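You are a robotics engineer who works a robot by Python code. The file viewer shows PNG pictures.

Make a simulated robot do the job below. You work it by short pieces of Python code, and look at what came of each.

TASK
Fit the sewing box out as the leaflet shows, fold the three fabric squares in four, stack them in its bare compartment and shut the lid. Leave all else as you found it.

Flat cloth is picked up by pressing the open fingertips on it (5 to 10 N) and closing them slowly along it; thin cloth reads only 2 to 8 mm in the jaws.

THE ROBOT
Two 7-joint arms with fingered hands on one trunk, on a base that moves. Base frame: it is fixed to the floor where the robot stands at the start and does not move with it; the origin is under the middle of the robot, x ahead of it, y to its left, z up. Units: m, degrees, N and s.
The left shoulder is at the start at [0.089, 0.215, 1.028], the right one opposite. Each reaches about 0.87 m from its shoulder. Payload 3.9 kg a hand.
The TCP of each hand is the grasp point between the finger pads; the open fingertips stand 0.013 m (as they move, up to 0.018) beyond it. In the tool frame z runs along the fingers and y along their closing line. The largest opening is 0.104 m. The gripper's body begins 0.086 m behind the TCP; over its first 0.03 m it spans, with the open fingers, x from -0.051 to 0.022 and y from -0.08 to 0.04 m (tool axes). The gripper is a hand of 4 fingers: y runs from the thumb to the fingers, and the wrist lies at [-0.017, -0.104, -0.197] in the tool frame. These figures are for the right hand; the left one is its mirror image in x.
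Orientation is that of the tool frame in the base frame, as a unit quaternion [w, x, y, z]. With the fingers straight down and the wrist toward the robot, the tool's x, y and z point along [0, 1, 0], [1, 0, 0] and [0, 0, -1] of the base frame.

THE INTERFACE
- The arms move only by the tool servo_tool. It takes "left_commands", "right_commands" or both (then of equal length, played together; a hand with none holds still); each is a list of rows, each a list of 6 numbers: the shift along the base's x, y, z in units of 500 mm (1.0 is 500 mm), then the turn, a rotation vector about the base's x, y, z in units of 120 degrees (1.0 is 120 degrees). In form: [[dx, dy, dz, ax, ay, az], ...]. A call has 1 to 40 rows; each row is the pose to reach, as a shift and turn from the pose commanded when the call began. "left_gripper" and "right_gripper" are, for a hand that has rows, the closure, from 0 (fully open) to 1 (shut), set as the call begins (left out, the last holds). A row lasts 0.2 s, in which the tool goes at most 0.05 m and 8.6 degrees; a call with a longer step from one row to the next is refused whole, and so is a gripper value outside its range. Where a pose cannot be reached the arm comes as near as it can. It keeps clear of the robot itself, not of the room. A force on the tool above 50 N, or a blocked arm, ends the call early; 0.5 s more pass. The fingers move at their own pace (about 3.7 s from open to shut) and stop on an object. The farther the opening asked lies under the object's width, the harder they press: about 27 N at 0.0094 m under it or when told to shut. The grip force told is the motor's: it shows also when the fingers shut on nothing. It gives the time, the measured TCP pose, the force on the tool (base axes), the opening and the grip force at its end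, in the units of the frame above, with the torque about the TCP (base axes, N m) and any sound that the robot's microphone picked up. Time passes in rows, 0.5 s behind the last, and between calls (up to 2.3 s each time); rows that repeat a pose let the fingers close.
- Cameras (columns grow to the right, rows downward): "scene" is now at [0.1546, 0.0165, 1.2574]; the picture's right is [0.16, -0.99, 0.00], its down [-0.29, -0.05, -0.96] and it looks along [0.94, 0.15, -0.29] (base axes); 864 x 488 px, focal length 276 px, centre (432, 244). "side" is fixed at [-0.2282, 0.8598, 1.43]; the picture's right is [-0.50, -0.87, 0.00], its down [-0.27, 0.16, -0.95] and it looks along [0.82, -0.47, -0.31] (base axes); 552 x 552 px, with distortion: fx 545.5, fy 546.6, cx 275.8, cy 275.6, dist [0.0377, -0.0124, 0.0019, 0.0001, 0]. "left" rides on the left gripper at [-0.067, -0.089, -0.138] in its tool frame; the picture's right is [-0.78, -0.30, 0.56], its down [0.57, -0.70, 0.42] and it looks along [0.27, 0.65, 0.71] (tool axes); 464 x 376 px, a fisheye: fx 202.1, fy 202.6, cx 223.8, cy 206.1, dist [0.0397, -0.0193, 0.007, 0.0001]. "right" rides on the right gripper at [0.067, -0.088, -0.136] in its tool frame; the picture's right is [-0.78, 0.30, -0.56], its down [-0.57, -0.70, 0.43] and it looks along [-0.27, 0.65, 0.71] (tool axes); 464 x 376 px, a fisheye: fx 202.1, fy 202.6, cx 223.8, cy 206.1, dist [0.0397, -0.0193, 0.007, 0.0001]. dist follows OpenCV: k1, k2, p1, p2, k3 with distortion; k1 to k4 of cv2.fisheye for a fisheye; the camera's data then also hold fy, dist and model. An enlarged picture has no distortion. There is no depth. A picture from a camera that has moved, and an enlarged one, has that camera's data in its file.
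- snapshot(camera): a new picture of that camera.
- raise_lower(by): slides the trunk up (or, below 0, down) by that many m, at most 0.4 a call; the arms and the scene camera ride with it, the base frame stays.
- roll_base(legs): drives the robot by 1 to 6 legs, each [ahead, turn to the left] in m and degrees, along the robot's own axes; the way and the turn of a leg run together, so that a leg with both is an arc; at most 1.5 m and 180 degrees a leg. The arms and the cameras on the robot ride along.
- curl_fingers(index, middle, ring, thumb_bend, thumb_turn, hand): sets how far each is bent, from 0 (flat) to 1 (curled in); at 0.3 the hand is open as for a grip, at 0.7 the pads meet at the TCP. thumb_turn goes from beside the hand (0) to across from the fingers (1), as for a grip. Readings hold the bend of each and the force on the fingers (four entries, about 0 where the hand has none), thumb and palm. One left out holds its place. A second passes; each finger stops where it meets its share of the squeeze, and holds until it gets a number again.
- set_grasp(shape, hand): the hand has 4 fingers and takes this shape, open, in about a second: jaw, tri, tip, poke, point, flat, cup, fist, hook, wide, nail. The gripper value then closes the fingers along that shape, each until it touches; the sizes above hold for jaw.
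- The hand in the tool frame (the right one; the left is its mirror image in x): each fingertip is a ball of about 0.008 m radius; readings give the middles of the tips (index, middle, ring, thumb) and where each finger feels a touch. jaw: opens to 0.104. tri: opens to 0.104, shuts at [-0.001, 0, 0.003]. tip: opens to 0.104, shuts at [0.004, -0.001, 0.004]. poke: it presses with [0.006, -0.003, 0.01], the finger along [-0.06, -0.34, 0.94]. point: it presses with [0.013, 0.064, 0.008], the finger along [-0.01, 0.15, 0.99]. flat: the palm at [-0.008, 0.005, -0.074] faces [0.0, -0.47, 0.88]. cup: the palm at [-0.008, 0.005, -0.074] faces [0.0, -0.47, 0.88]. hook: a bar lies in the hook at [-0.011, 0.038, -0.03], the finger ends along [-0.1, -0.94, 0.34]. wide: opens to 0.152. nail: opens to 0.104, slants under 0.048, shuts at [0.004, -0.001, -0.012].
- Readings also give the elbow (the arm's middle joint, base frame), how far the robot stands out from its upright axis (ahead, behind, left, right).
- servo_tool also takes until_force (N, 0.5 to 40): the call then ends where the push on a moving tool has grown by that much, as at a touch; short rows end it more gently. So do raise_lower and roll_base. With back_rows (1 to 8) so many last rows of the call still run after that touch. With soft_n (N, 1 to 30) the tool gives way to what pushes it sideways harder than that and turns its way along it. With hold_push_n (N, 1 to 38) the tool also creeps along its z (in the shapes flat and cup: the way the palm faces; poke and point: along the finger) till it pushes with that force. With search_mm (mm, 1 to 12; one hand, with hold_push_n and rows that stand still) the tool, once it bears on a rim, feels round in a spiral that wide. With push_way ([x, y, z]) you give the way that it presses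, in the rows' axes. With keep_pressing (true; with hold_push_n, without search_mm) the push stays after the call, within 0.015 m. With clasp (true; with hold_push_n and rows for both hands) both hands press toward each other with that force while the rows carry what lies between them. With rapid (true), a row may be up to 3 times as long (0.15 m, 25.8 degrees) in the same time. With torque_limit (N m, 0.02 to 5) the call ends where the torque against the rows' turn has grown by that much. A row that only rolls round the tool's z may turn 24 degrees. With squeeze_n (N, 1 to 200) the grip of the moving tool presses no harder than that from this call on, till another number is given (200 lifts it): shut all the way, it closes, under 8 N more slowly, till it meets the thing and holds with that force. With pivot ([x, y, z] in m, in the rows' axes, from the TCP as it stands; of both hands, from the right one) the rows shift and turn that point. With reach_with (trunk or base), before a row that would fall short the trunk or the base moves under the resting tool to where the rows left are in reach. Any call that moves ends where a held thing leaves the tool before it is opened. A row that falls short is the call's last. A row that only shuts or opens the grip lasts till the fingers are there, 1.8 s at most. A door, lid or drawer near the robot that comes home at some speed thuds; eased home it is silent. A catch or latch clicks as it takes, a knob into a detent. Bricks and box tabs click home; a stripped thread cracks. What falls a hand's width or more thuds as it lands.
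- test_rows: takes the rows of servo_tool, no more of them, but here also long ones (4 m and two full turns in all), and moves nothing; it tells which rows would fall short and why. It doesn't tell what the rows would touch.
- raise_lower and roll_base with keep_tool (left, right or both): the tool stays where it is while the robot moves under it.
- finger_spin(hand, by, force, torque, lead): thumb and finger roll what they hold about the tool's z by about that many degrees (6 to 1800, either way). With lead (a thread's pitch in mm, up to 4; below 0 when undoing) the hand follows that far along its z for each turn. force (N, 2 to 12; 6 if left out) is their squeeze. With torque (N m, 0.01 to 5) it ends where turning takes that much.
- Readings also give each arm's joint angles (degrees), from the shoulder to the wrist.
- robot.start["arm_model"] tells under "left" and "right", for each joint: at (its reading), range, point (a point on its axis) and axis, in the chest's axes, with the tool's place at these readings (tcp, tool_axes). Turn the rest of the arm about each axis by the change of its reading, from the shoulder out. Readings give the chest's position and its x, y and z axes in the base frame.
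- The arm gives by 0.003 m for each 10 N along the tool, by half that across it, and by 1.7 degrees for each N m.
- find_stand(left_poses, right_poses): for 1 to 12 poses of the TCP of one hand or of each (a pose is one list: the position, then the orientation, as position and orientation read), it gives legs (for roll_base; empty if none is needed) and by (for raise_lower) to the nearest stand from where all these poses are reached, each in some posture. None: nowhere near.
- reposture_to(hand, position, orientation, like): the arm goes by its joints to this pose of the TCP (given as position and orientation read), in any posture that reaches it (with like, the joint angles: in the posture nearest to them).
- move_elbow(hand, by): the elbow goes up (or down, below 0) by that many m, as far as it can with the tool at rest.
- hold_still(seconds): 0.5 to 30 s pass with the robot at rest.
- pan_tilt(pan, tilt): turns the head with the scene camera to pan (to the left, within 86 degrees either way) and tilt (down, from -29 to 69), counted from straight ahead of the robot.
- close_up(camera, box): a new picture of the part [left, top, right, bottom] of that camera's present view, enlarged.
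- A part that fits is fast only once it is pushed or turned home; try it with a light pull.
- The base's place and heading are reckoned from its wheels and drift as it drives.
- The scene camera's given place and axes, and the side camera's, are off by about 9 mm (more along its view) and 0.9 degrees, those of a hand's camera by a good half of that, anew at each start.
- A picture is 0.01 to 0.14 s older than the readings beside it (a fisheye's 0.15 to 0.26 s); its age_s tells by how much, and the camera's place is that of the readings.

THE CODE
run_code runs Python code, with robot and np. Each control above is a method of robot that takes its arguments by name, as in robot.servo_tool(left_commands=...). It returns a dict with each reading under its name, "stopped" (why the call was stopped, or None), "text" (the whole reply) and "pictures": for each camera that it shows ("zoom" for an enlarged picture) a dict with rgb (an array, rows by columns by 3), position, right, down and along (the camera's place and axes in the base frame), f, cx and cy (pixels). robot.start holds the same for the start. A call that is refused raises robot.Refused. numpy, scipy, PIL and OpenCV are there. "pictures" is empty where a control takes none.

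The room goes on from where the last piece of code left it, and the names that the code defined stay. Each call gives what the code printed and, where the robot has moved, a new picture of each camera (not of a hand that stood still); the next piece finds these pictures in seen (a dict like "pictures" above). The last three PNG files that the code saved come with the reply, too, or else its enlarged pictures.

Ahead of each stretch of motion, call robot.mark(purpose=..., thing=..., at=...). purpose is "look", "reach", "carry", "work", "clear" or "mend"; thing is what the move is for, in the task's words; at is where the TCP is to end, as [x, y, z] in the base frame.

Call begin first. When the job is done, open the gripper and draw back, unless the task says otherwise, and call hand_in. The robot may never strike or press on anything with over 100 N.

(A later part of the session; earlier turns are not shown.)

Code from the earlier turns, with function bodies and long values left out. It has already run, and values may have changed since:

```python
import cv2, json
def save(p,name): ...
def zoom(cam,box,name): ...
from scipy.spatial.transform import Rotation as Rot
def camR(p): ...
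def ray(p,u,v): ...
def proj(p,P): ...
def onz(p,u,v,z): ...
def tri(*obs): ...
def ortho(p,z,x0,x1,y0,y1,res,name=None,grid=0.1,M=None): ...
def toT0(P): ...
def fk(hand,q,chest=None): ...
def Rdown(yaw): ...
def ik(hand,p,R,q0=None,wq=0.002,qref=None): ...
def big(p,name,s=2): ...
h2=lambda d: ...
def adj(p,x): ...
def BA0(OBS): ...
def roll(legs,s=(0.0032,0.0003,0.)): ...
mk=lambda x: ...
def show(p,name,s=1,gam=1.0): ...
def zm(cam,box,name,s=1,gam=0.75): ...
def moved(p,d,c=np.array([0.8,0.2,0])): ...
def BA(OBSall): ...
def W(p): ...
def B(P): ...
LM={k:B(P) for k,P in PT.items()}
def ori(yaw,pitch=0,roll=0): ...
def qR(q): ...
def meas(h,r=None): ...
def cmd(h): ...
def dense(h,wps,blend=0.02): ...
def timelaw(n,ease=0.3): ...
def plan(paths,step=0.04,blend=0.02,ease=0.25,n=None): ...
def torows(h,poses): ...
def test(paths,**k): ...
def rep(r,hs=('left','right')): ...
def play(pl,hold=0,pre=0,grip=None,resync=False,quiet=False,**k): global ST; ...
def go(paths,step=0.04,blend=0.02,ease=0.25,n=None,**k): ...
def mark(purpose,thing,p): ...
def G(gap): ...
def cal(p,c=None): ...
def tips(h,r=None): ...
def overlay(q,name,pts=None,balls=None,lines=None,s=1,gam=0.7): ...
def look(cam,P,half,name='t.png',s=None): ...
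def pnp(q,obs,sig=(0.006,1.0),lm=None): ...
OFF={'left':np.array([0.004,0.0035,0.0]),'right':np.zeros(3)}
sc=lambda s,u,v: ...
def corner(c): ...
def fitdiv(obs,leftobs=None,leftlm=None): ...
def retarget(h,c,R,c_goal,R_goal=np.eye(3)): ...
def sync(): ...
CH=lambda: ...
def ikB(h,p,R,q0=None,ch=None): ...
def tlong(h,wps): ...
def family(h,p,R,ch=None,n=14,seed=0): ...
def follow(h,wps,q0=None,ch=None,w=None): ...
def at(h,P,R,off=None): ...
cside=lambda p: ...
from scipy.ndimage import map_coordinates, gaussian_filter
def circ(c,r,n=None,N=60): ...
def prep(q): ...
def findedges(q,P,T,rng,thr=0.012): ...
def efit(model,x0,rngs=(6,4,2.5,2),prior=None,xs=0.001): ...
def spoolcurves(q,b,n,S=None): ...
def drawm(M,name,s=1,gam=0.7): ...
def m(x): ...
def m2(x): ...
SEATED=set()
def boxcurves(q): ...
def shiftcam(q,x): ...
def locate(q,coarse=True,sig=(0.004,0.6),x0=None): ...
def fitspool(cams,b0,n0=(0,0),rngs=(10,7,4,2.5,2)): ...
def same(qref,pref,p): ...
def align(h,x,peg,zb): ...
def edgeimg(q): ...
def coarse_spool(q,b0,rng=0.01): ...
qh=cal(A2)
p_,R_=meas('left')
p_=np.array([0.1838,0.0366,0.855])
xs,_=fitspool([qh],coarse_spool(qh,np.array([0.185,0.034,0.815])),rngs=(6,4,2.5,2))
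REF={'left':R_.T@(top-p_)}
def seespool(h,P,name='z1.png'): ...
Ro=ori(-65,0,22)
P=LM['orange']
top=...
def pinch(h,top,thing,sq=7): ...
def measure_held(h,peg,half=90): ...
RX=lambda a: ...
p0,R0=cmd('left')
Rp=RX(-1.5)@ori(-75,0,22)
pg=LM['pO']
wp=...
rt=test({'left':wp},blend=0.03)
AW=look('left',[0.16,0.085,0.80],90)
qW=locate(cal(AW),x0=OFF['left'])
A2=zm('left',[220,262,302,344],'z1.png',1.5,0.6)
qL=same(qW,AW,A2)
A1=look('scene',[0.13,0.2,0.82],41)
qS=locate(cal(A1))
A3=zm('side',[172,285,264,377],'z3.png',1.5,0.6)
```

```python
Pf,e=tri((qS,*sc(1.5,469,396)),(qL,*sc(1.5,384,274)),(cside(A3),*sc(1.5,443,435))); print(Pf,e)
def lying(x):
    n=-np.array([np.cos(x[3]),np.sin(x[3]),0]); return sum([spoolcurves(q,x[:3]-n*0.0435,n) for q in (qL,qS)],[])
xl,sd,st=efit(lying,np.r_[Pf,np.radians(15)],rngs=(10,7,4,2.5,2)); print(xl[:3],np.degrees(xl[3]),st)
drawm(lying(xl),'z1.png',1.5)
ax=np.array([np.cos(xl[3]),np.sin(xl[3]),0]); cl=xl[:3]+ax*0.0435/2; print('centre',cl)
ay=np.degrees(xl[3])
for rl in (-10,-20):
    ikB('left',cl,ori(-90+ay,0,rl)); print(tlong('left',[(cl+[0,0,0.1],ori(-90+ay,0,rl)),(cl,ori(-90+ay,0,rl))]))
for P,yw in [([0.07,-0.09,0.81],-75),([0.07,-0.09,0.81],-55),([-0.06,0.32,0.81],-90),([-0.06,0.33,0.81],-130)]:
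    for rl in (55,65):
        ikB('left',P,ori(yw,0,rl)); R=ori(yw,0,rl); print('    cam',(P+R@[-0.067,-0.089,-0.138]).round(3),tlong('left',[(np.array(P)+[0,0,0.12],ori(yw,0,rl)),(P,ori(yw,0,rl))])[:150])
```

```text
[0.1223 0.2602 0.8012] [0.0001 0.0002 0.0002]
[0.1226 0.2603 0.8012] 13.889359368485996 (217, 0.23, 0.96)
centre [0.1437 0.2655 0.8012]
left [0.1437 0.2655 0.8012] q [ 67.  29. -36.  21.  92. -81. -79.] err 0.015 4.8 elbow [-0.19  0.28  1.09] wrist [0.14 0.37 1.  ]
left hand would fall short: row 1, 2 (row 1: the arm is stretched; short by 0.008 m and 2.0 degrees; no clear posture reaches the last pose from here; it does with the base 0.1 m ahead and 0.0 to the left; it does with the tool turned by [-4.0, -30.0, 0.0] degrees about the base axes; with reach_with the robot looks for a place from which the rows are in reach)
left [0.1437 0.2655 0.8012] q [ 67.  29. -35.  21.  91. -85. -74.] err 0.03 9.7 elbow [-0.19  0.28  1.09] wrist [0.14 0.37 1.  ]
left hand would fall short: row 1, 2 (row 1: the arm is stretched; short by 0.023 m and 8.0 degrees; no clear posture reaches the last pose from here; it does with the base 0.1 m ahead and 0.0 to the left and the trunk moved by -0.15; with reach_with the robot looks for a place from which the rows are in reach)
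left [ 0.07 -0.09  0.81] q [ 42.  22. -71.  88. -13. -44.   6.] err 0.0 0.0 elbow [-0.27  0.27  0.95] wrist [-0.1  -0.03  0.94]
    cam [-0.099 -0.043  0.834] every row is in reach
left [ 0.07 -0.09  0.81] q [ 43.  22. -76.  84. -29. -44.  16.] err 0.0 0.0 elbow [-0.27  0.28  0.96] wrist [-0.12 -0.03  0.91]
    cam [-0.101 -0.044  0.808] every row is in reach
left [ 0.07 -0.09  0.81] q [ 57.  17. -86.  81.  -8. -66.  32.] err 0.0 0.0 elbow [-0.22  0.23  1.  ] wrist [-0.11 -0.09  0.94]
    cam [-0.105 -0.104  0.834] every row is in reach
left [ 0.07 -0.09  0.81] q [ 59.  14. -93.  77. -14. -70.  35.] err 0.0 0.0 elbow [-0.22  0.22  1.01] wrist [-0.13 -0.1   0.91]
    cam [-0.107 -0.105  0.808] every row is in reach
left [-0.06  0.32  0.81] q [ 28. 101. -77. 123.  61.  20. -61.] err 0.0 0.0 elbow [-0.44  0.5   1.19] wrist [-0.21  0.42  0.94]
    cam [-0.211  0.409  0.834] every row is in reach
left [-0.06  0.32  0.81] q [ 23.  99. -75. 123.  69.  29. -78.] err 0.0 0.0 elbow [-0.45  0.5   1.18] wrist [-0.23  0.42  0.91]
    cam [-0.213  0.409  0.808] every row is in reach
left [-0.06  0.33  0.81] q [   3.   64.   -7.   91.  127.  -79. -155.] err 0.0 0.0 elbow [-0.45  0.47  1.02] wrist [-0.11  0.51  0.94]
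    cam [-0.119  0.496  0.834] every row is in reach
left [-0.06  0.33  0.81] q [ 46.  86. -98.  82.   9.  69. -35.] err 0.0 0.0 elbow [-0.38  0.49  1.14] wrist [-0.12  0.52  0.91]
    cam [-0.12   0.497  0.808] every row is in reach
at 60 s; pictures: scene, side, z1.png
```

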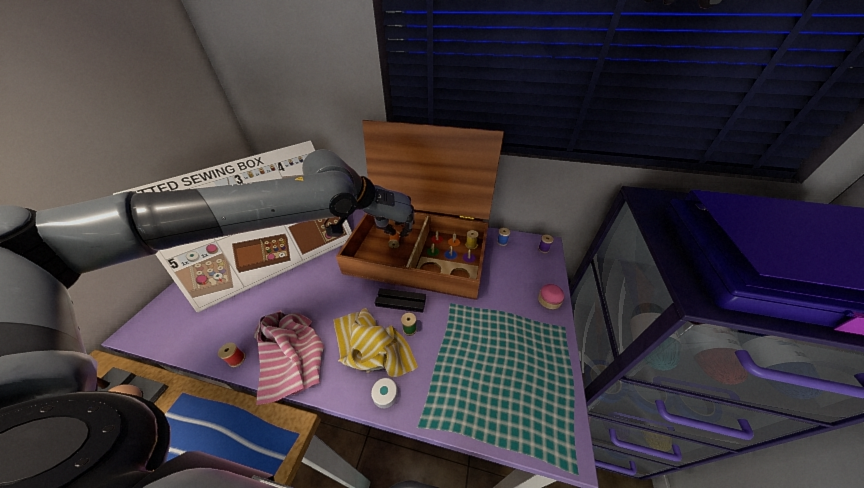

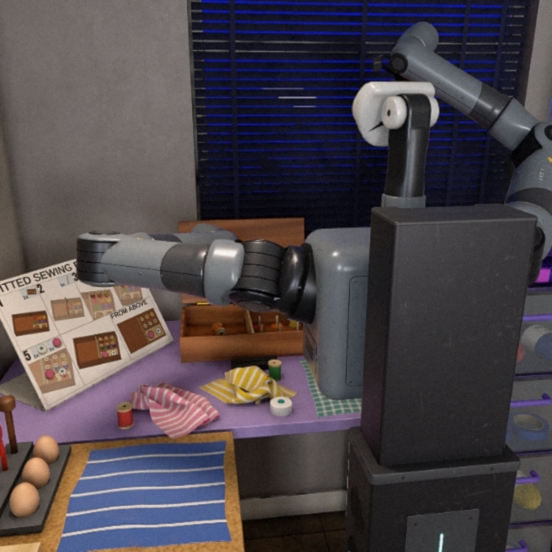

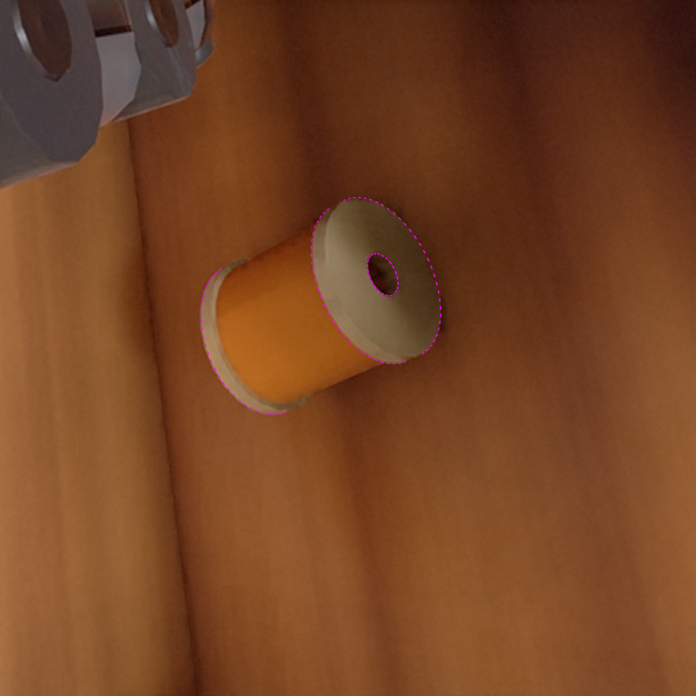

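```python
def handballs(h,g,shape='tri'):
    a=g/2; L=[((0,-a-.008,.003),.009),((0,-a-.018,-.013),.011),((0,-a-.025,-.035),.013),((0,-.04,-.065),.021),((-.012,.03,-.06),.012),((.011,.032,-.062),.012),((.038,.025,-.06),.013),
       ((-.003,.005,-.085),.022),((.028,.005,-.085),.023),((.013,-.03,-.11),.035),((.015,-.06,-.14),.04),((.017,-.104,-.197),.058),((-.072,-.1,-.15),.026)]
    for i,xx in enumerate((-.01,.011,.033)):
        if i<{'tip':1,'tri':2,'jaw':3}[shape]: L+=[((xx,a+.008,.003),.0085),((xx,a+.021+.004*(i==1),-.008),.009),((xx,a+.031+.004*(i==1),-.026),.009)]
        else: L+=[((xx+.002,.033,-.02),.009),((xx,.01,-.022),.009)]
    C=np.array([c for c,_ in L]); 
    if h=='right': C[:,0]*=-1
    return C,np.array([r for _,r in L])
def dbox(P,lo,hi): return np.linalg.norm(np.maximum(np.maximum(np.array(lo)-P,P-np.array(hi)),0),axis=1)
OB={'table':([-.315,-.23,.7],[.29,.77,.7787]),'floor':([0,0,.77],[.23,.37,.7865]),'front':([0,0,.77],[.008,.37,.848]),'back':([.222,0,.77],[.23,.37,.848]),'rwall':([0,0,.77],[.23,.008,.848]),'lwall':([0,.362,.77],[.23,.37,.848]),'div':([0,.177,.77],[.23,.183,.846]),
    'holder':([-.072,.132,.77],[-.024,.232,.795]),'wall':([.30,-1,0],[.5,1,2]),'drawers':([-.11,-1,0],[.3,-.32,.98]),'wood':([-1.5,.245,.7],[-.325,.8,.785])}
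OBX={'pin':([.012,-.22,.77],[.07,-.16,.82]),'green':([-.133,.124,.77],[-.101,.156,.822]),'blue':([.213,-.068,.77],[.245,-.036,.822])}
def clear(h,p,R,g=0.03,shape='tri',skip=()):
    C,rad=handballs(h,g,shape); P=np.array(p)+C@R.T; d={k:(dbox(P,*b)-rad) for k,b in {**OB,**OBX}.items() if k not in skip}
    if 'lid' not in skip:
        nl=np.array([-1,0,0.22]); nl/=np.linalg.norm(nl); dl=(P-[0.2325,0,0.855])@nl; dv=np.maximum(np.maximum(-P[:,1],P[:,1]-.37),0); dz=np.maximum(np.maximum(.85-P[:,2],P[:,2]-1.093),0)
        d['lid']=np.where((dv==0)&(dz==0),dl,np.sqrt(np.maximum(dl,0)**2+dv**2+dz**2))-rad
    return {k:(round(float(v.min())*1000),int(v.argmin())) for k,v in sorted(d.items(),key=lambda kv:kv[1].min())[:4]}
print(clear('left',cl+[0,0,.003],ori(-76,0,30),0.042))
for P,yw in [([0.07,-0.105,0.807],45),([0.03,-0.1,0.807],45),([0.03,-0.1,0.807],60),([-0.095,0.31,0.807],-10),([-0.095,0.31,0.807],-30),([-0.1,-0.03,0.807],0),([-0.27,0.25,0.807],-60),([-0.06,0.05,0.807],20)]:
    R=ori(yw,0,-55); print(P,yw,clear('left',P,R,0.04)); ikB('left',P,R)
    print('     ',tlong('left',[(cl+[0,0,0.12],ori(-76,0,30)),(np.array(P)+[0,0,0.12],ori(yw,0,-55)),(P,R)])[:200])
```

```text
{'floor': (2, 13), 'table': (9, 13), 'div': (18, 15), 'front': (26, 12)}
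[0.07, -0.105, 0.807] 45 {'table': (2, 19), 'rwall': (18, 8), 'front': (18, 8), 'pin': (24, 0)}
left [ 0.07  -0.105  0.807] q [ 34.  13. -49.  90. 161.  64. -50.] err 0.0 0.0 elbow [-0.3   0.24  0.92] wrist [-0.12 -0.06  0.91]
      every row is in reach
[0.03, -0.1, 0.807] 45 {'table': (2, 19), 'front': (19, 6), 'rwall': (19, 6), 'floor': (27, 6)}
left [ 0.03  -0.1    0.807] q [ 28.  15. -50.  98. 158.  68. -50.] err 0.0 0.0 elbow [-0.32  0.26  0.91] wrist [-0.16 -0.05  0.91]
      every row is in reach
[0.03, -0.1, 0.807] 60 {'table': (2, 19), 'pin': (23, 1), 'rwall': (30, 18), 'front': (32, 5)}
left [ 0.03  -0.1    0.807] q [ 17.  -3. -42.  94. 135.  73. -53.] err 0.0 0.0 elbow [-0.38  0.17  0.88] wrist [-0.17 -0.11  0.91]
      every row is in reach
[-0.095, 0.31, 0.807] -10 {'table': (2, 19), 'front': (27, 18), 'floor': (36, 18), 'lwall': (41, 18)}
left [-0.095  0.31   0.807] q [  4.  84. -30.  96. 157. -43. -31.] err 0.0 0.0 elbow [-0.45  0.5   1.11] wrist [-0.17  0.5   0.91]
      every row is in reach
[-0.095, 0.31, 0.807] -30 {'table': (2, 19), 'front': (25, 18), 'lwall': (25, 6), 'floor': (32, 6)}
left [-0.095  0.31   0.807] q [ 21.  76. -40.  82. 149. -65. -34.] err 0.0 0.0 elbow [-0.4   0.49  1.08] wrist [-0.1   0.51  0.91]
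      every row is in reach
[-0.1, -0.03, 0.807] 0 {'table': (2, 19), 'green': (27, 10), 'front': (36, 18), 'rwall': (36, 18)}
left [-0.1   -0.03   0.807] q [  70.   59. -101.  124.  162.   33.  -12.] err 0.0 0.1 elbow [-0.25  0.4   1.13] wrist [-0.2   0.14  0.91]
      every row is in reach
[-0.27, 0.25, 0.807] -60 {'table': (2, 19), 'wood': (35, 0), 'green': (96, 18), 'holder': (116, 6)}
left [-0.27   0.25   0.807] q [ 27.  90. -61. 109. 151. -67. -50.] err 0.0 0.0 elbow [-0.42  0.5   1.15] wrist [-0.17  0.43  0.91]
      every row is in reach
[-0.06, 0.05, 0.807] 20 {'green': (-3, 8), 'table': (2, 19), 'holder': (4, 6), 'front': (8, 15)}
left [-0.06   0.05   0.807] q [  77.   62. -111.  126.  162.   50.    2.] err 0.0 0.2 elbow [-0.25  0.41  1.16] wrist [-0.22  0.18  0.91]
      every row is in reach
at 60 s; pictures: scene, side
```

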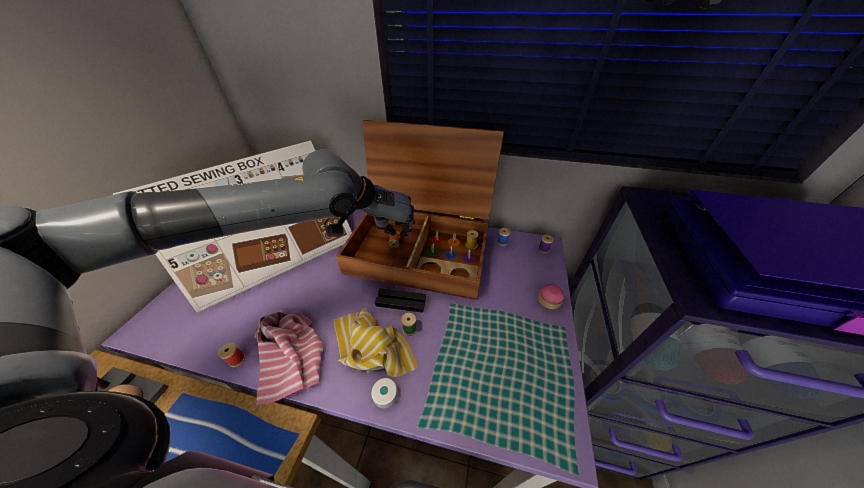

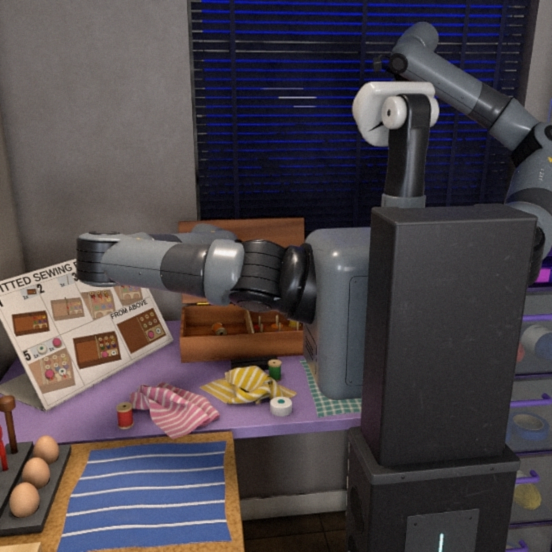

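```python
PIN={'left':np.array([0.0005,-0.001,0.003]),'right':np.array([-0.0005,-0.001,0.003])}
Rg=ori(-90+ay,0,32); gp=cl-0.003*ax+[0,0,0.0008]
mark('mend','orange spool',at('left',gp,Rg)[0])
ST=robot.set_grasp(shape='tri',hand='left'); sync()
wp=[at('left',gp+[-0.008,0,0.10],Rg),at('left',gp+[0,0,0.035],Rg)]
print(clear('left',*wp[1],0.046))
rt=test({'left':wp})
if 'every row' in rt['text']:
    r=go({'left':wp},n=11,blend=0.03,grip={'left':G(0.044)}); print(r['left_fingertips'])
    A2=look('left',gp+[0,0,0.015],60); overlay(cal(A2),'z1.png',{},tips('left'),s=1.5,gam=.6)
    A1=look('scene',gp+[0,0,0.015],41); overlay(cal(A1),'z2.png',{},tips('left'),s=1.5,gam=.6)
    A3=look('side',gp+[0,0,0.035],46); overlay(cside(A3),'z3.png',{},tips('left'),s=1.5,gam=.6)
```

```text
{'div': (12, 15), 'floor': (38, 13), 'table': (46, 13), 'lwall': (53, 2)}
6 rows: every row is in reach
left fingertips at the last pose, as now bent (base frame): [[1.074, 0.229, 0.833], [1.094, 0.225, 0.844], [1.088, 0.292, 0.904], [1.099, 0.344, 0.841]]
t 64.0 stopped None chest [-0.55   -0.0099  1.1515]
  left p [0.1373 0.2587 0.8418] yaw -75.8 z [ 0.51   0.128 -0.85 ] off [0.3 0.4 0.5] F [-0.1 -0.7  0.5] gap 0.0436 grip 0.0 ff [0.0, 0.1, 0.0, 0.0, 0.0, 0.0] 
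    q [51.6, 66.8, -61.9, 91.2, 91.2, -31.1, -60.3] elbow [-0.3   0.44  1.11]
  >> left joints allow a turn about the tool's z of: [190.0, -10.0]
[[-0.0097, 0.0305, 0.0043], [0.0111, 0.0298, 0.0036], [0.0301, -0.0068, -0.0538], [0.0004, -0.0295, 0.0028]]
at 64 s; pictures: scene, left, side, z1.png, z2.png, z3.png
```

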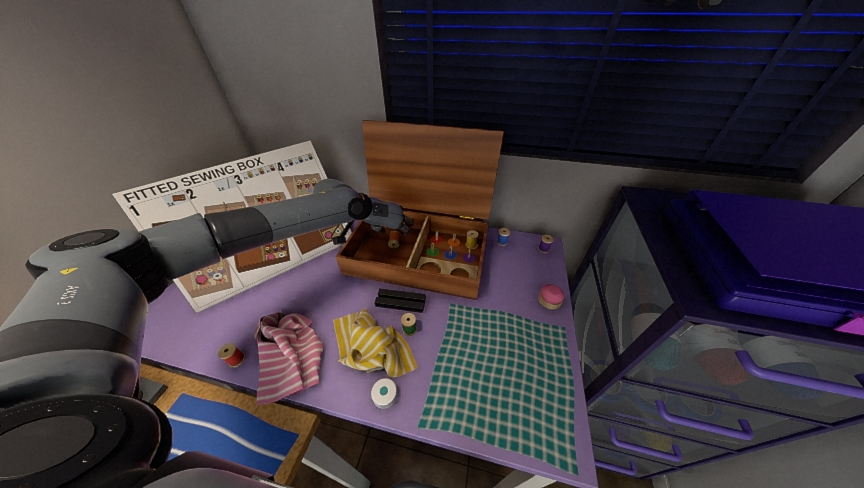

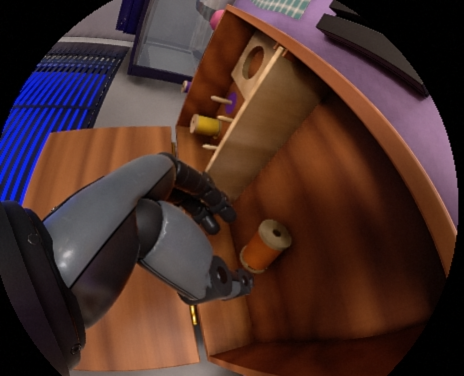

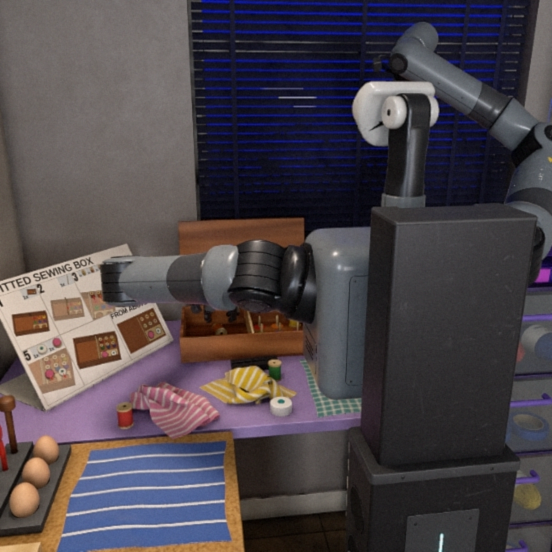

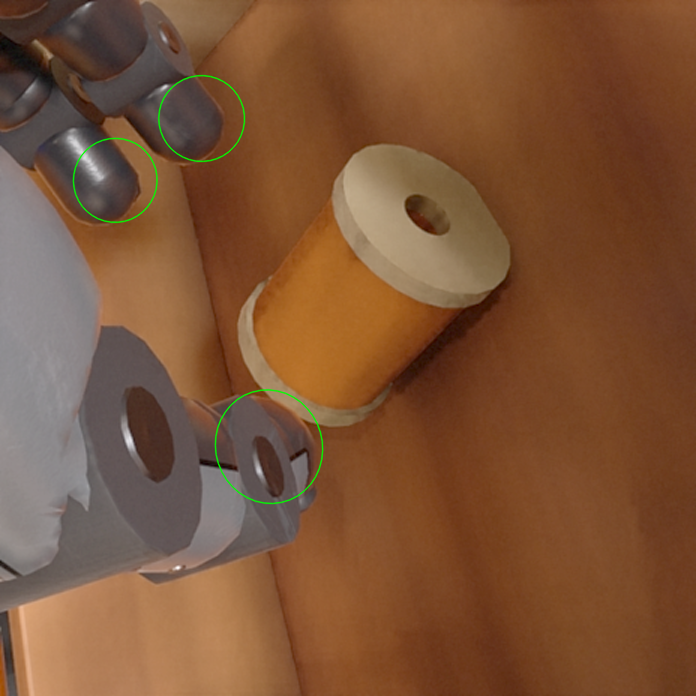

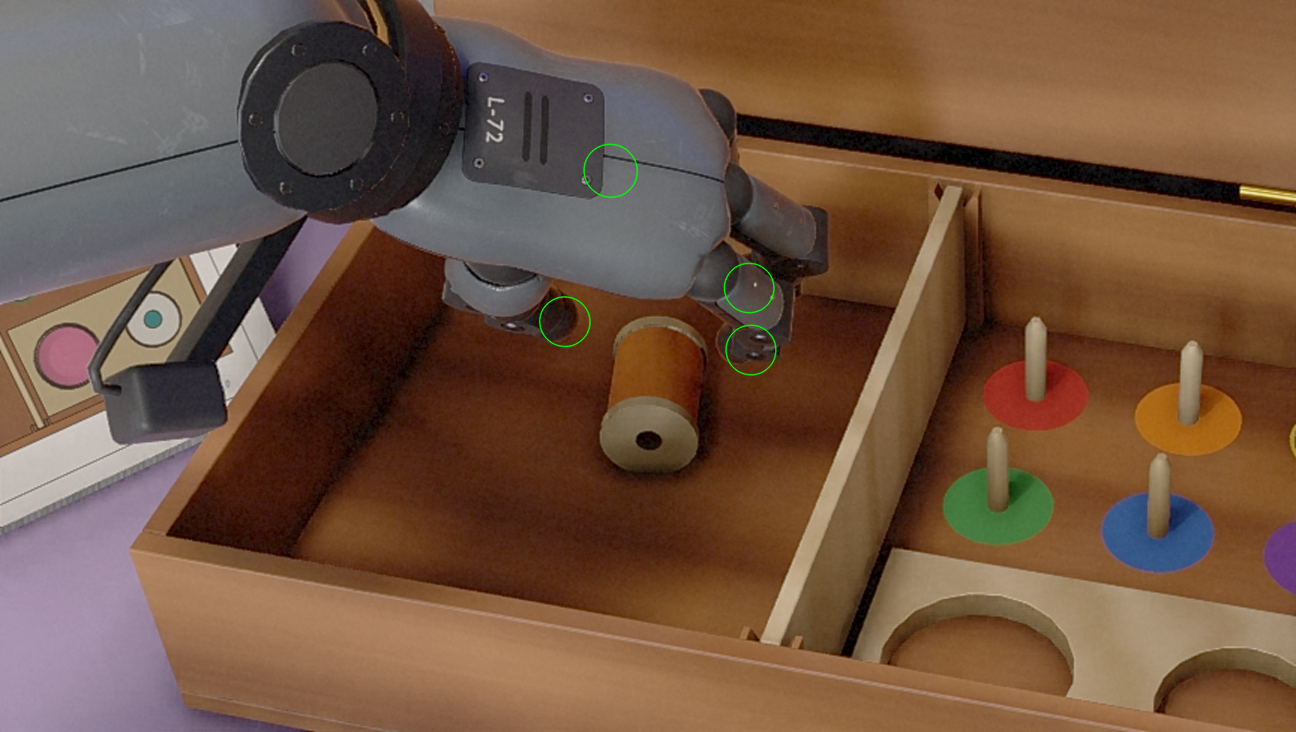

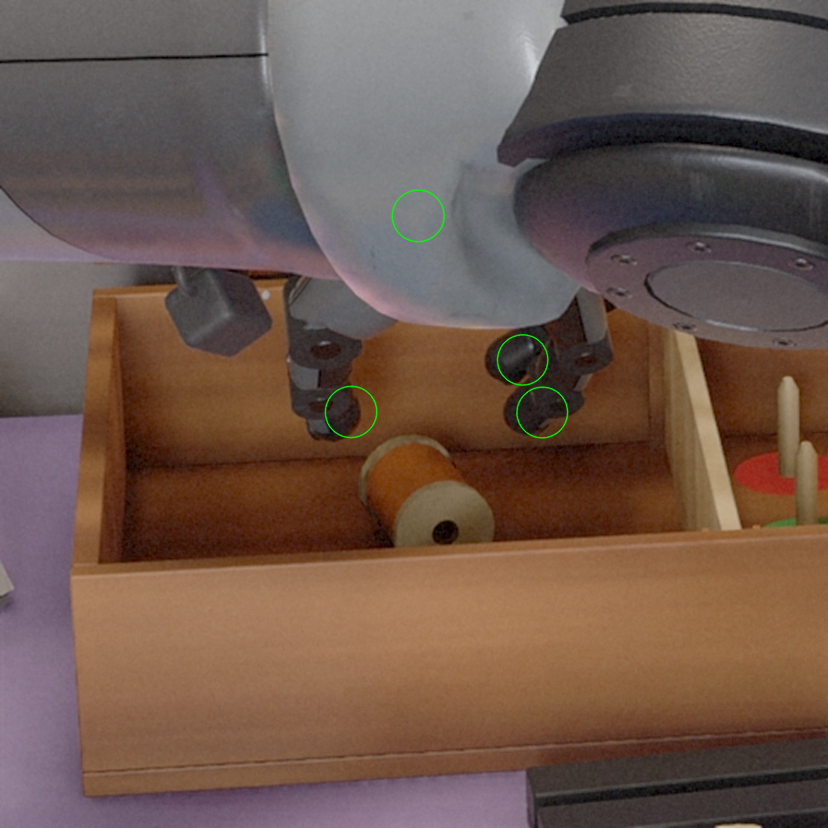

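```python
OFF['left']=np.array([0.0028,0.0048,-0.0005])
t=at('left',gp+[0,0,-0.0005],Rg); mark('mend','orange spool',t[0])
r=go({'left':[t]},step=0.013,grip={'left':G(0.04)})
r=play({'left':[cmd('left')]*3},grip={'left':1.0},squeeze_n=9); print(r['left_fingertips'])
A2=look('left',gp,60); overlay(cal(A2),'z1.png',{},s=1.5,gam=.6)
```

```text
t 65.3 stopped None chest [-0.55   -0.01    1.1516]
  left p [0.1365 0.2579 0.8053] yaw -75.8 z [ 0.513  0.127 -0.849] off [ 0.2 -0.6  1. ] F [ 0.2 -0.5  1. ] gap 0.0396 grip 0.1 ff [0.8, 0.1, 0.1, 0.0, 0.1, 0.0] 
    q [49.1, 63.5, -62.5, 87.8, 90.5, -28.5, -63.0] elbow [-0.3   0.44  1.09]
  >> left_touch: [[-0.0138, 0.0281, 0.0134], -, -, -]
  >> left joints allow a turn about the tool's z of: [200.0, -10.0]
t 66.9 stopped None chest [-0.5501 -0.0101  1.1515]
  left p [0.1361 0.2581 0.805 ] yaw -75.8 z [ 0.513  0.127 -0.849] off [-0.2 -0.4  0.7] F [-0.2 -0.7  1.1] gap 0.0238 grip 6.2 ff [3.1, 3.3, 0.0, 0.0, 6.1, 0.0] 
    q [49.1, 63.6, -62.5, 87.9, 90.5, -28.5, -62.9] elbow [-0.3   0.44  1.09]
  >> left_mean force: [-0.35, -0.72, 1.33]
  >> left_touch: [[-0.0087, 0.0152, 0.0032], [0.0101, 0.0136, 0.0054], -, [-0.0003, -0.0153, 0.002]]
  >> right_mean force: [0.2, 0.29, 0.16]
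  >> left joints allow a turn about the tool's z of: [200.0, -10.0]
[[-0.009, 0.0199, 0.004], [0.0108, 0.0198, 0.0034], [0.0302, -0.0069, -0.0606], [0.0007, -0.0226, 0.0036]]
at 67 s; pictures: scene, left, side, z1.png
```

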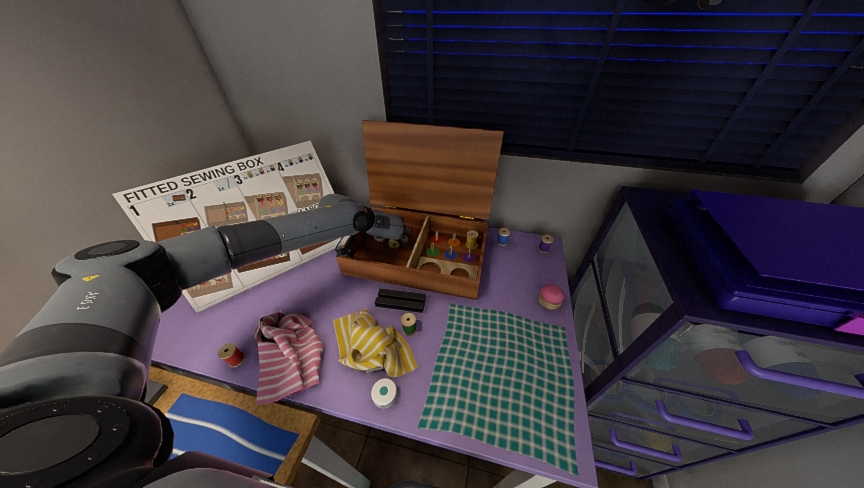

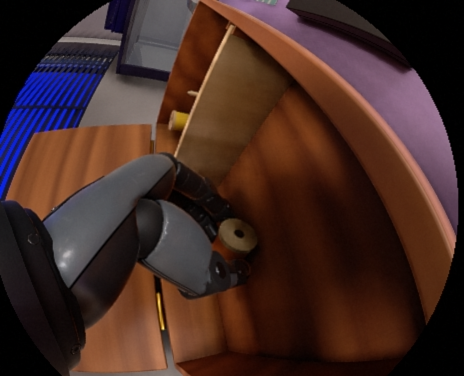

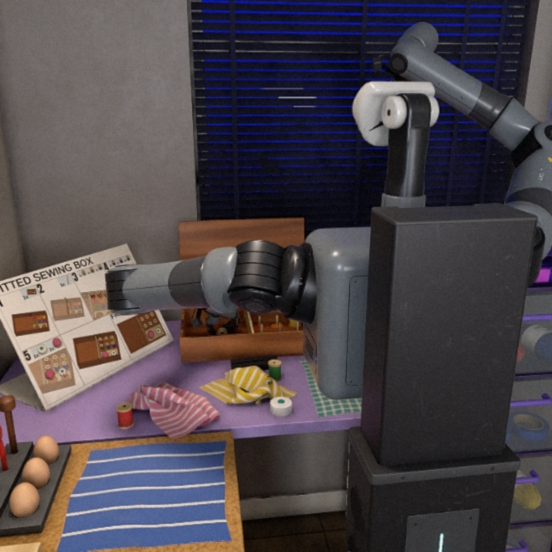

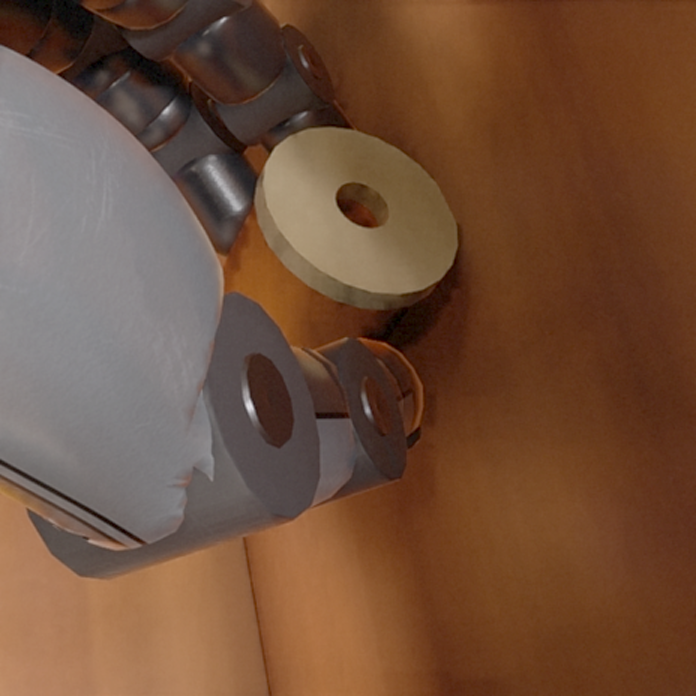

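```python
lfa=np.array([-0.193,0.654,0.787]); lfb=np.array([0.108,0.393,0.79]); lft=np.array([-0.1145,0.7437,1.0524]); nlf=np.cross(lfb-lfa,lft-lfa); nlf/=np.linalg.norm(nlf); nlf*=np.sign(nlf[2])
def pathclear(h,pl,g=0.03,shape='tri',skip=()):
    worst={}
    for i,(p,R) in enumerate(pl):
        d=clear(h,p,R,g,shape,skip); C,rad=handballs(h,g,shape); P=p+C@R.T; e1=(lfb-lfa)/np.linalg.norm(lfb-lfa); e2=np.cross(nlf,e1); e2*=np.sign(e2[2]); Q=P-lfa
        dl=dbox(np.stack([Q@e1,Q@e2,Q@nlf],1),[0,0,-.1],[.4,.3,0])-rad; d['leaflet']=(round(dl.min()*1000),int(dl.argmin()))
        for k,v in d.items():
            if k not in worst or v[0]<worst[k][0]: worst[k]=v+(i,)
    print({k:v for k,v in sorted(worst.items(),key=lambda kv:kv[1][0])[:6]})
p0,R0=cmd('left'); Rs=ori(-15,0,-48); ps=np.array([-0.105,0.335,0.806])
wp=[(p0+[0,0,0.10],R0),at('left',[0.02,0.30,0.93],ori(-48,0,-10)),at('left',ps+[0,0,0.10],Rs),at('left',ps+[0,0,0.018],Rs)]
pathclear('left',plan({'left':wp},blend=0.03)['left'])
follow('left',wp)
rt=test({'left':wp},blend=0.03,step=0.035)
```

```text
{'floor': (8, 13, 0), 'table': (16, 13, 0), 'div': (17, 15, 0), 'front': (31, 12, 0), 'lwall': (45, 18, 22), 'back': (56, 19, 2)}
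    [0.14 0.26 0.81] [ 49.  64. -62.  88.  91. -29. -63.] 0.0 elbow [-0.3   0.44  1.09]
    [0.14 0.26 0.86] [ 52.  68. -60.  93.  92. -33. -60.] 0.0 elbow [-0.3   0.45  1.11]
    [0.11 0.27 0.91] [ 55.  75. -58.  98.  98. -41. -49.] 0.0 elbow [-0.32  0.46  1.14]
    [0.06 0.28 0.92] [ 55.  80. -56.  99. 108. -49. -37.] 0.0 elbow [-0.34  0.47  1.16]
    [0.01 0.3  0.93] [ 54.  86. -55. 100. 120. -55. -27.] 0.0 elbow [-0.36  0.48  1.18]
    [-0.04  0.31  0.92] [ 45.  96. -54. 103. 138. -49. -27.] 0.0 elbow [-0.4   0.49  1.2 ]
    [-0.09  0.33  0.91] [ 35. 104. -55. 104. 162. -46. -33.] 0.0 elbow [-0.44  0.49  1.22]
    [-0.11  0.33  0.86] [ -2.  95. -21. 102. 157. -45. -30.] 0.0 elbow [-0.46  0.5   1.16]
    [-0.11  0.33  0.83] [  0.  89. -24.  99. 152. -45. -30.] 0.0 elbow [-0.46  0.5   1.14]
28 rows: every row is in reach
left fingertips at the last pose, as now bent (base frame): [[0.903, 0.425, 0.832], [0.911, 0.435, 0.817], [0.926, 0.5, 0.845], [0.873, 0.455, 0.826]]
at 67 s; pictures: scene, side
```

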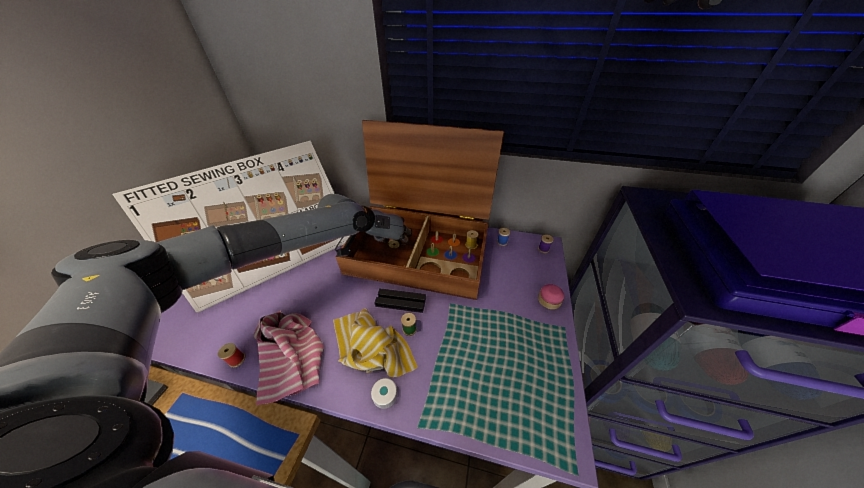

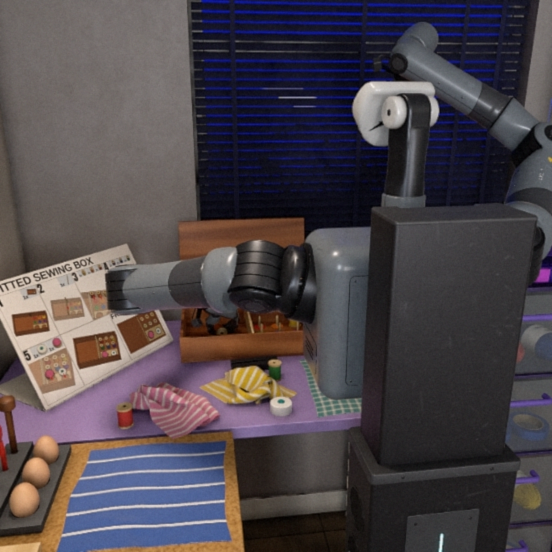

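```python
Rs=ori(-25,0,-48)
wp=[(p0+[0,0,0.10],R0),at('left',[0.02,0.30,0.93],ori(-52,0,-10)),at('left',ps+[0,0,0.09],Rs),at('left',ps+[0,0,0.016],Rs)]
pathclear('left',plan({'left':wp},blend=0.03)['left'])
mark('mend','orange spool',wp[-1][0]); r=go({'left':wp},blend=0.03,step=0.035)
A1=look('scene',ps+[0,0.02,0.015],41); overlay(cal(A1),'z1.png',{},s=1,gam=.6)
A3=look('side',ps+[0,0.03,0.015],46); overlay(cside(A3),'z2.png',{},s=1.5,gam=.6)
```

```text
{'floor': (8, 13, 0), 'table': (16, 13, 0), 'div': (17, 15, 0), 'front': (32, 12, 0), 'lwall': (43, 6, 20), 'back': (58, 19, 2)}
t 72.7 stopped None chest [-0.55   -0.01    1.1507]
  left p [-0.1055  0.3309  0.825 ] yaw -25.1 z [-0.317 -0.671 -0.671] off [ 0.6 -0.6  0.1] F [ 0.4  0.1 -0.1] gap 0.0238 grip 6.9 ff [2.8, 3.1, 0.1, 0.0, 6.0, 0.0] 
    q [25.1, 90.2, -50.5, 91.6, 158.8, -54.1, -39.5] elbow [-0.42  0.5   1.15]
  >> left_touch: [[-0.0063, 0.0147, 0.0019], [0.01, 0.0132, 0.0051], -, [-0.0006, -0.0159, 0.0028]]
  >> left joints allow a turn about the tool's z of: [80.0, -190.0]
at 73 s; pictures: scene, left, side, z1.png, z2.png
```

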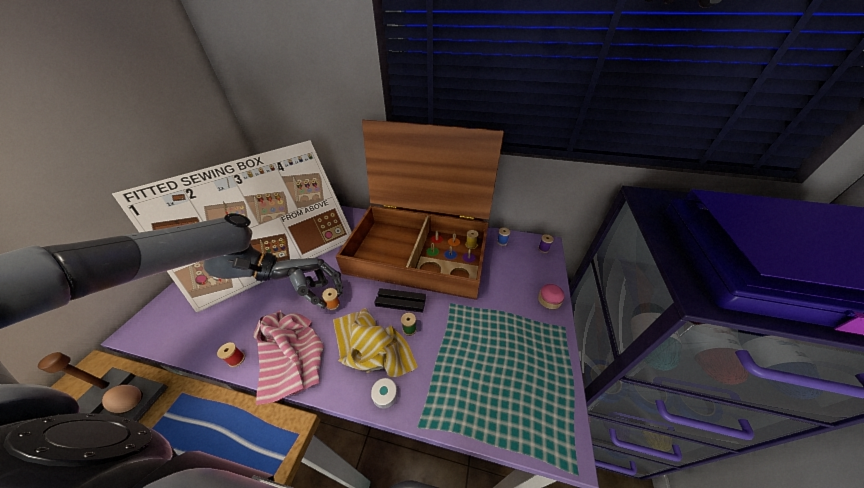

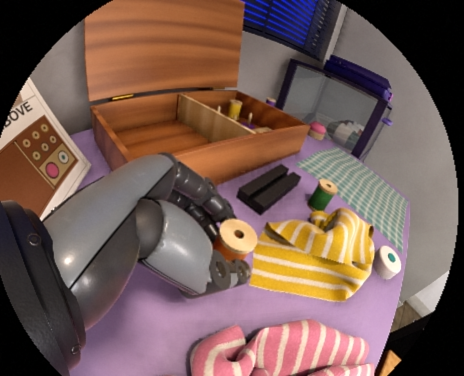

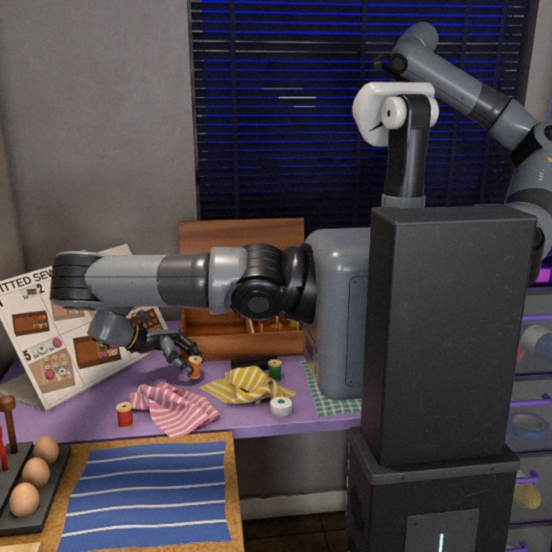

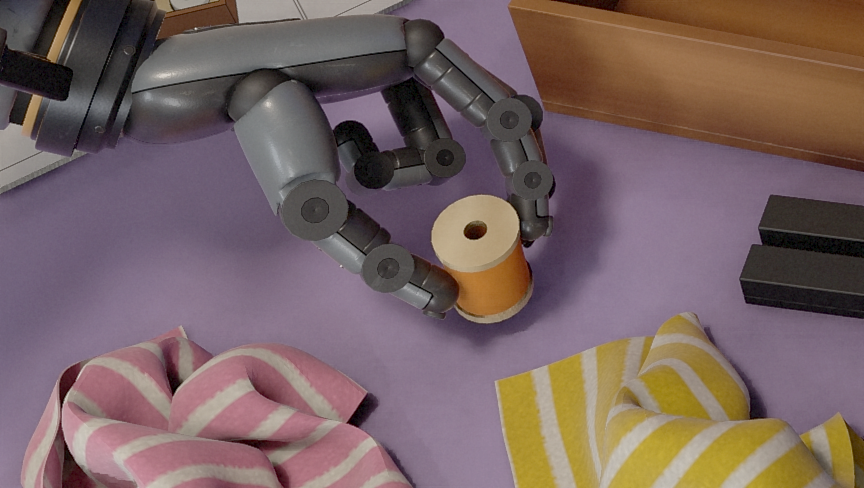

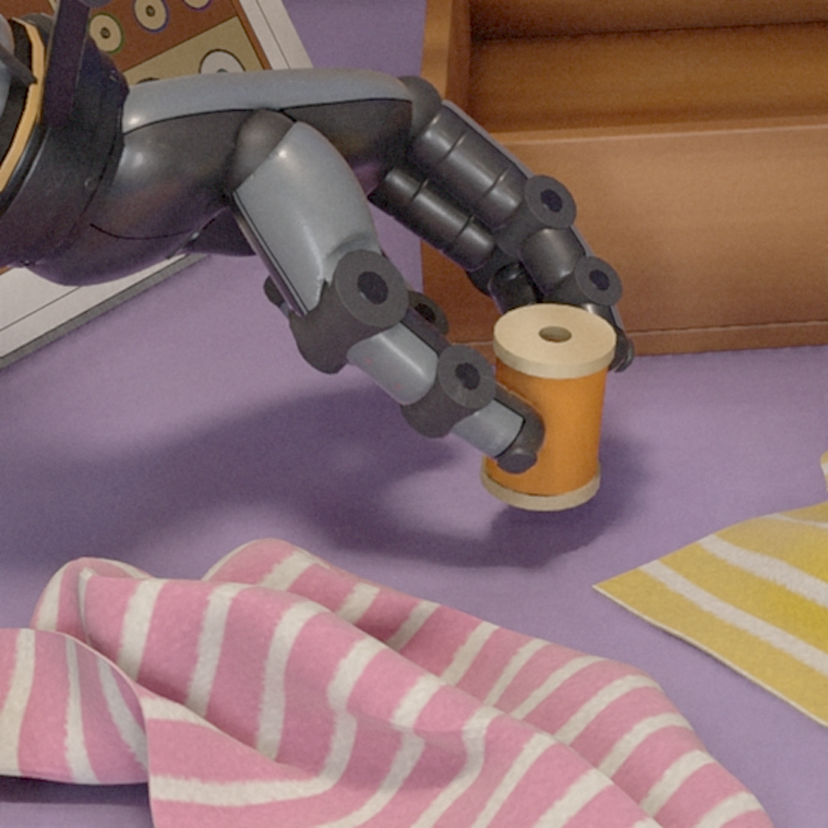

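```python
top,e=tri((cal(A1),475,230),(cside(A3),*sc(1.5,555,334)))
xs,_=fitspool([cal(A1),cside(A3)],top-[-0.002,-0.006,0.043],(-0.05,-0.14),rngs=(8,5,3,2))
p0,R0=cmd('left'); dz=xs[2]-0.016*np.hypot(*xs[3:])-0.7782; print('to table',dz)
mark('mend','orange spool',p0-[0,0,dz])
r=play({'left':[(p0-[0,0,(dz+0.002)*t],R0) for t in (.25,.5,.7,.85,1)]},until_force=2)
```

```text
spool bottom [-0.1034  0.3367  0.7954] lean deg [-2.8 -7.9] sd mm [0.09 0.08 0.07] (227, 0.25, 0.95)
to table 0.014836719211143046
t 74.2 stopped None chest [-0.55   -0.0093  1.1502]
  left p [-0.1056  0.3314  0.809 ] yaw -25.1 z [-0.317 -0.67  -0.671] off [ 0.5 -0.1  1. ] F [1.  0.3 1.1] gap 0.024 grip 6.0 ff [2.7, 3.6, 0.0, 0.1, 6.2, 0.1] 
    q [16.1, 85.5, -39.3, 90.5, 151.7, -55.1, -36.5] elbow [-0.43  0.5   1.12]
  >> left_touch: [[-0.0069, 0.0136, 0.0018], [0.0102, 0.0146, 0.0056], -, [0.0011, -0.015, 0.0024]]
  >> left joints allow a turn about the tool's z of: [70.0, -190.0]
at 74 s; pictures: scene, left, side
```

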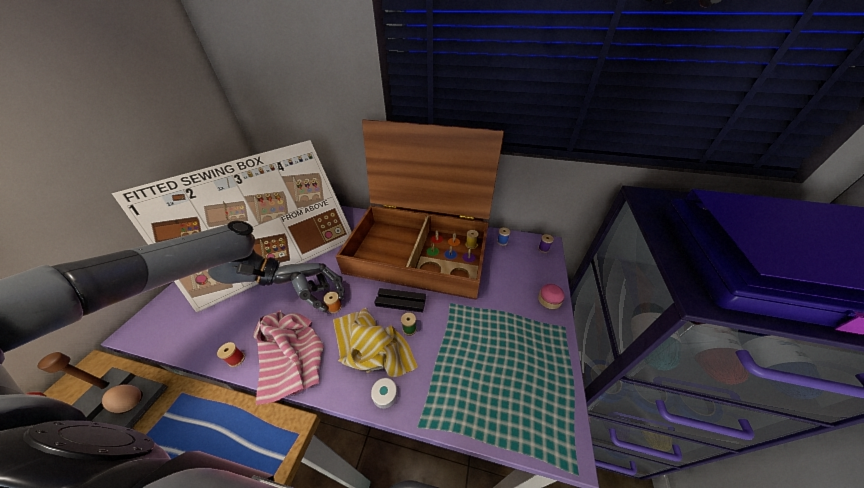

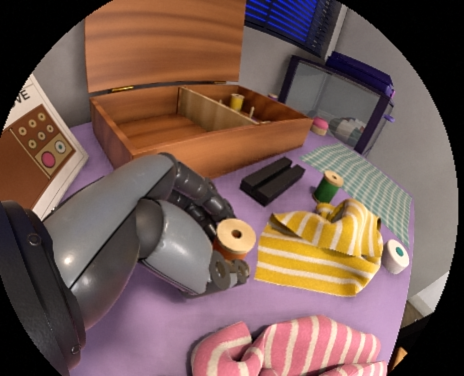

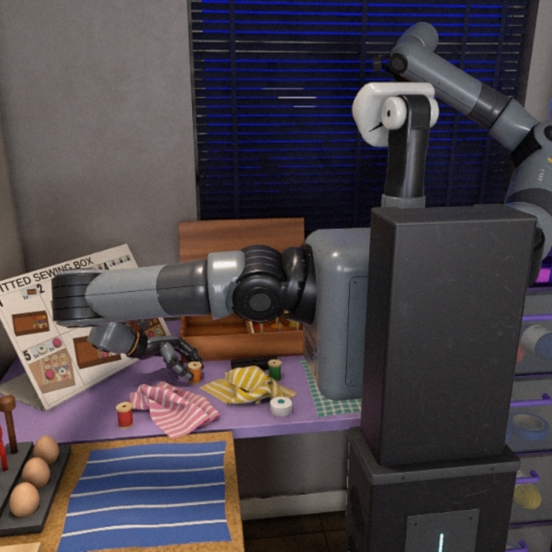

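```python
for nm,pg_ in(('O',LM['pO']),('R',LM['pR'])):
    for yw in(-85,-75,-60):
        for rl in (12,18):
            R=ori(yw,0,rl); print(nm,yw,rl,clear('left',np.array([pg_[0],pg_[1],0.846])-R@PIN['left'],R,0.031))
mark('mend','orange spool',cmd('left')[0])
r=play({'left':[cmd('left')]*2},grip={'left':G(0.052)},quiet=True)
A1=look('scene',ps+[0,0.02,0.015],41); A3=look('side',ps+[0,0.03,0.015],46)
xs,mod=fitspool([cal(A1),cside(A3)],coarse_spool(cal(A1),np.array([-0.103,0.338,0.7782]),0.006),rngs=(8,5,3,2)); drawm(mod(xs),'z1.png')
```

```text
O -85 12 {'lid': (8, 19), 'back': (13, 16), 'rwall': (34, 15), 'div': (44, 1)}
O -85 18 {'lid': (11, 19), 'back': (13, 16), 'rwall': (32, 15), 'div': (44, 1)}
O -75 12 {'lid': (3, 19), 'back': (9, 16), 'rwall': (32, 15), 'div': (46, 1)}
O -75 18 {'lid': (7, 19), 'back': (9, 16), 'rwall': (31, 15), 'div': (46, 1)}
O -60 12 {'lid': (-2, 19), 'back': (4, 17), 'rwall': (33, 15), 'floor': (49, 13)}
O -60 18 {'lid': (1, 19), 'back': (4, 16), 'rwall': (31, 15), 'floor': (48, 13)}
R -85 12 {'div': (1, 0), 'lid': (7, 19), 'back': (13, 16), 'floor': (49, 13)}
R -85 18 {'div': (1, 0), 'lid': (11, 19), 'back': (13, 16), 'floor': (48, 13)}
R -75 12 {'div': (1, 0), 'lid': (3, 19), 'back': (9, 16), 'floor': (49, 13)}
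R -75 18 {'div': (1, 0), 'lid': (6, 19), 'back': (9, 16), 'floor': (48, 13)}
R -60 12 {'lid': (-3, 19), 'back': (3, 17), 'div': (4, 0), 'floor': (49, 13)}
R -60 18 {'lid': (1, 19), 'div': (4, 0), 'back': (4, 16), 'floor': (48, 13)}
spool bottom [-0.1045  0.3338  0.7784] lean deg [-0.   0.1] sd mm [0.09 0.1  0.07] (224, 0.25, 0.97)
at 76 s; pictures: scene, left, side, z1.png
```

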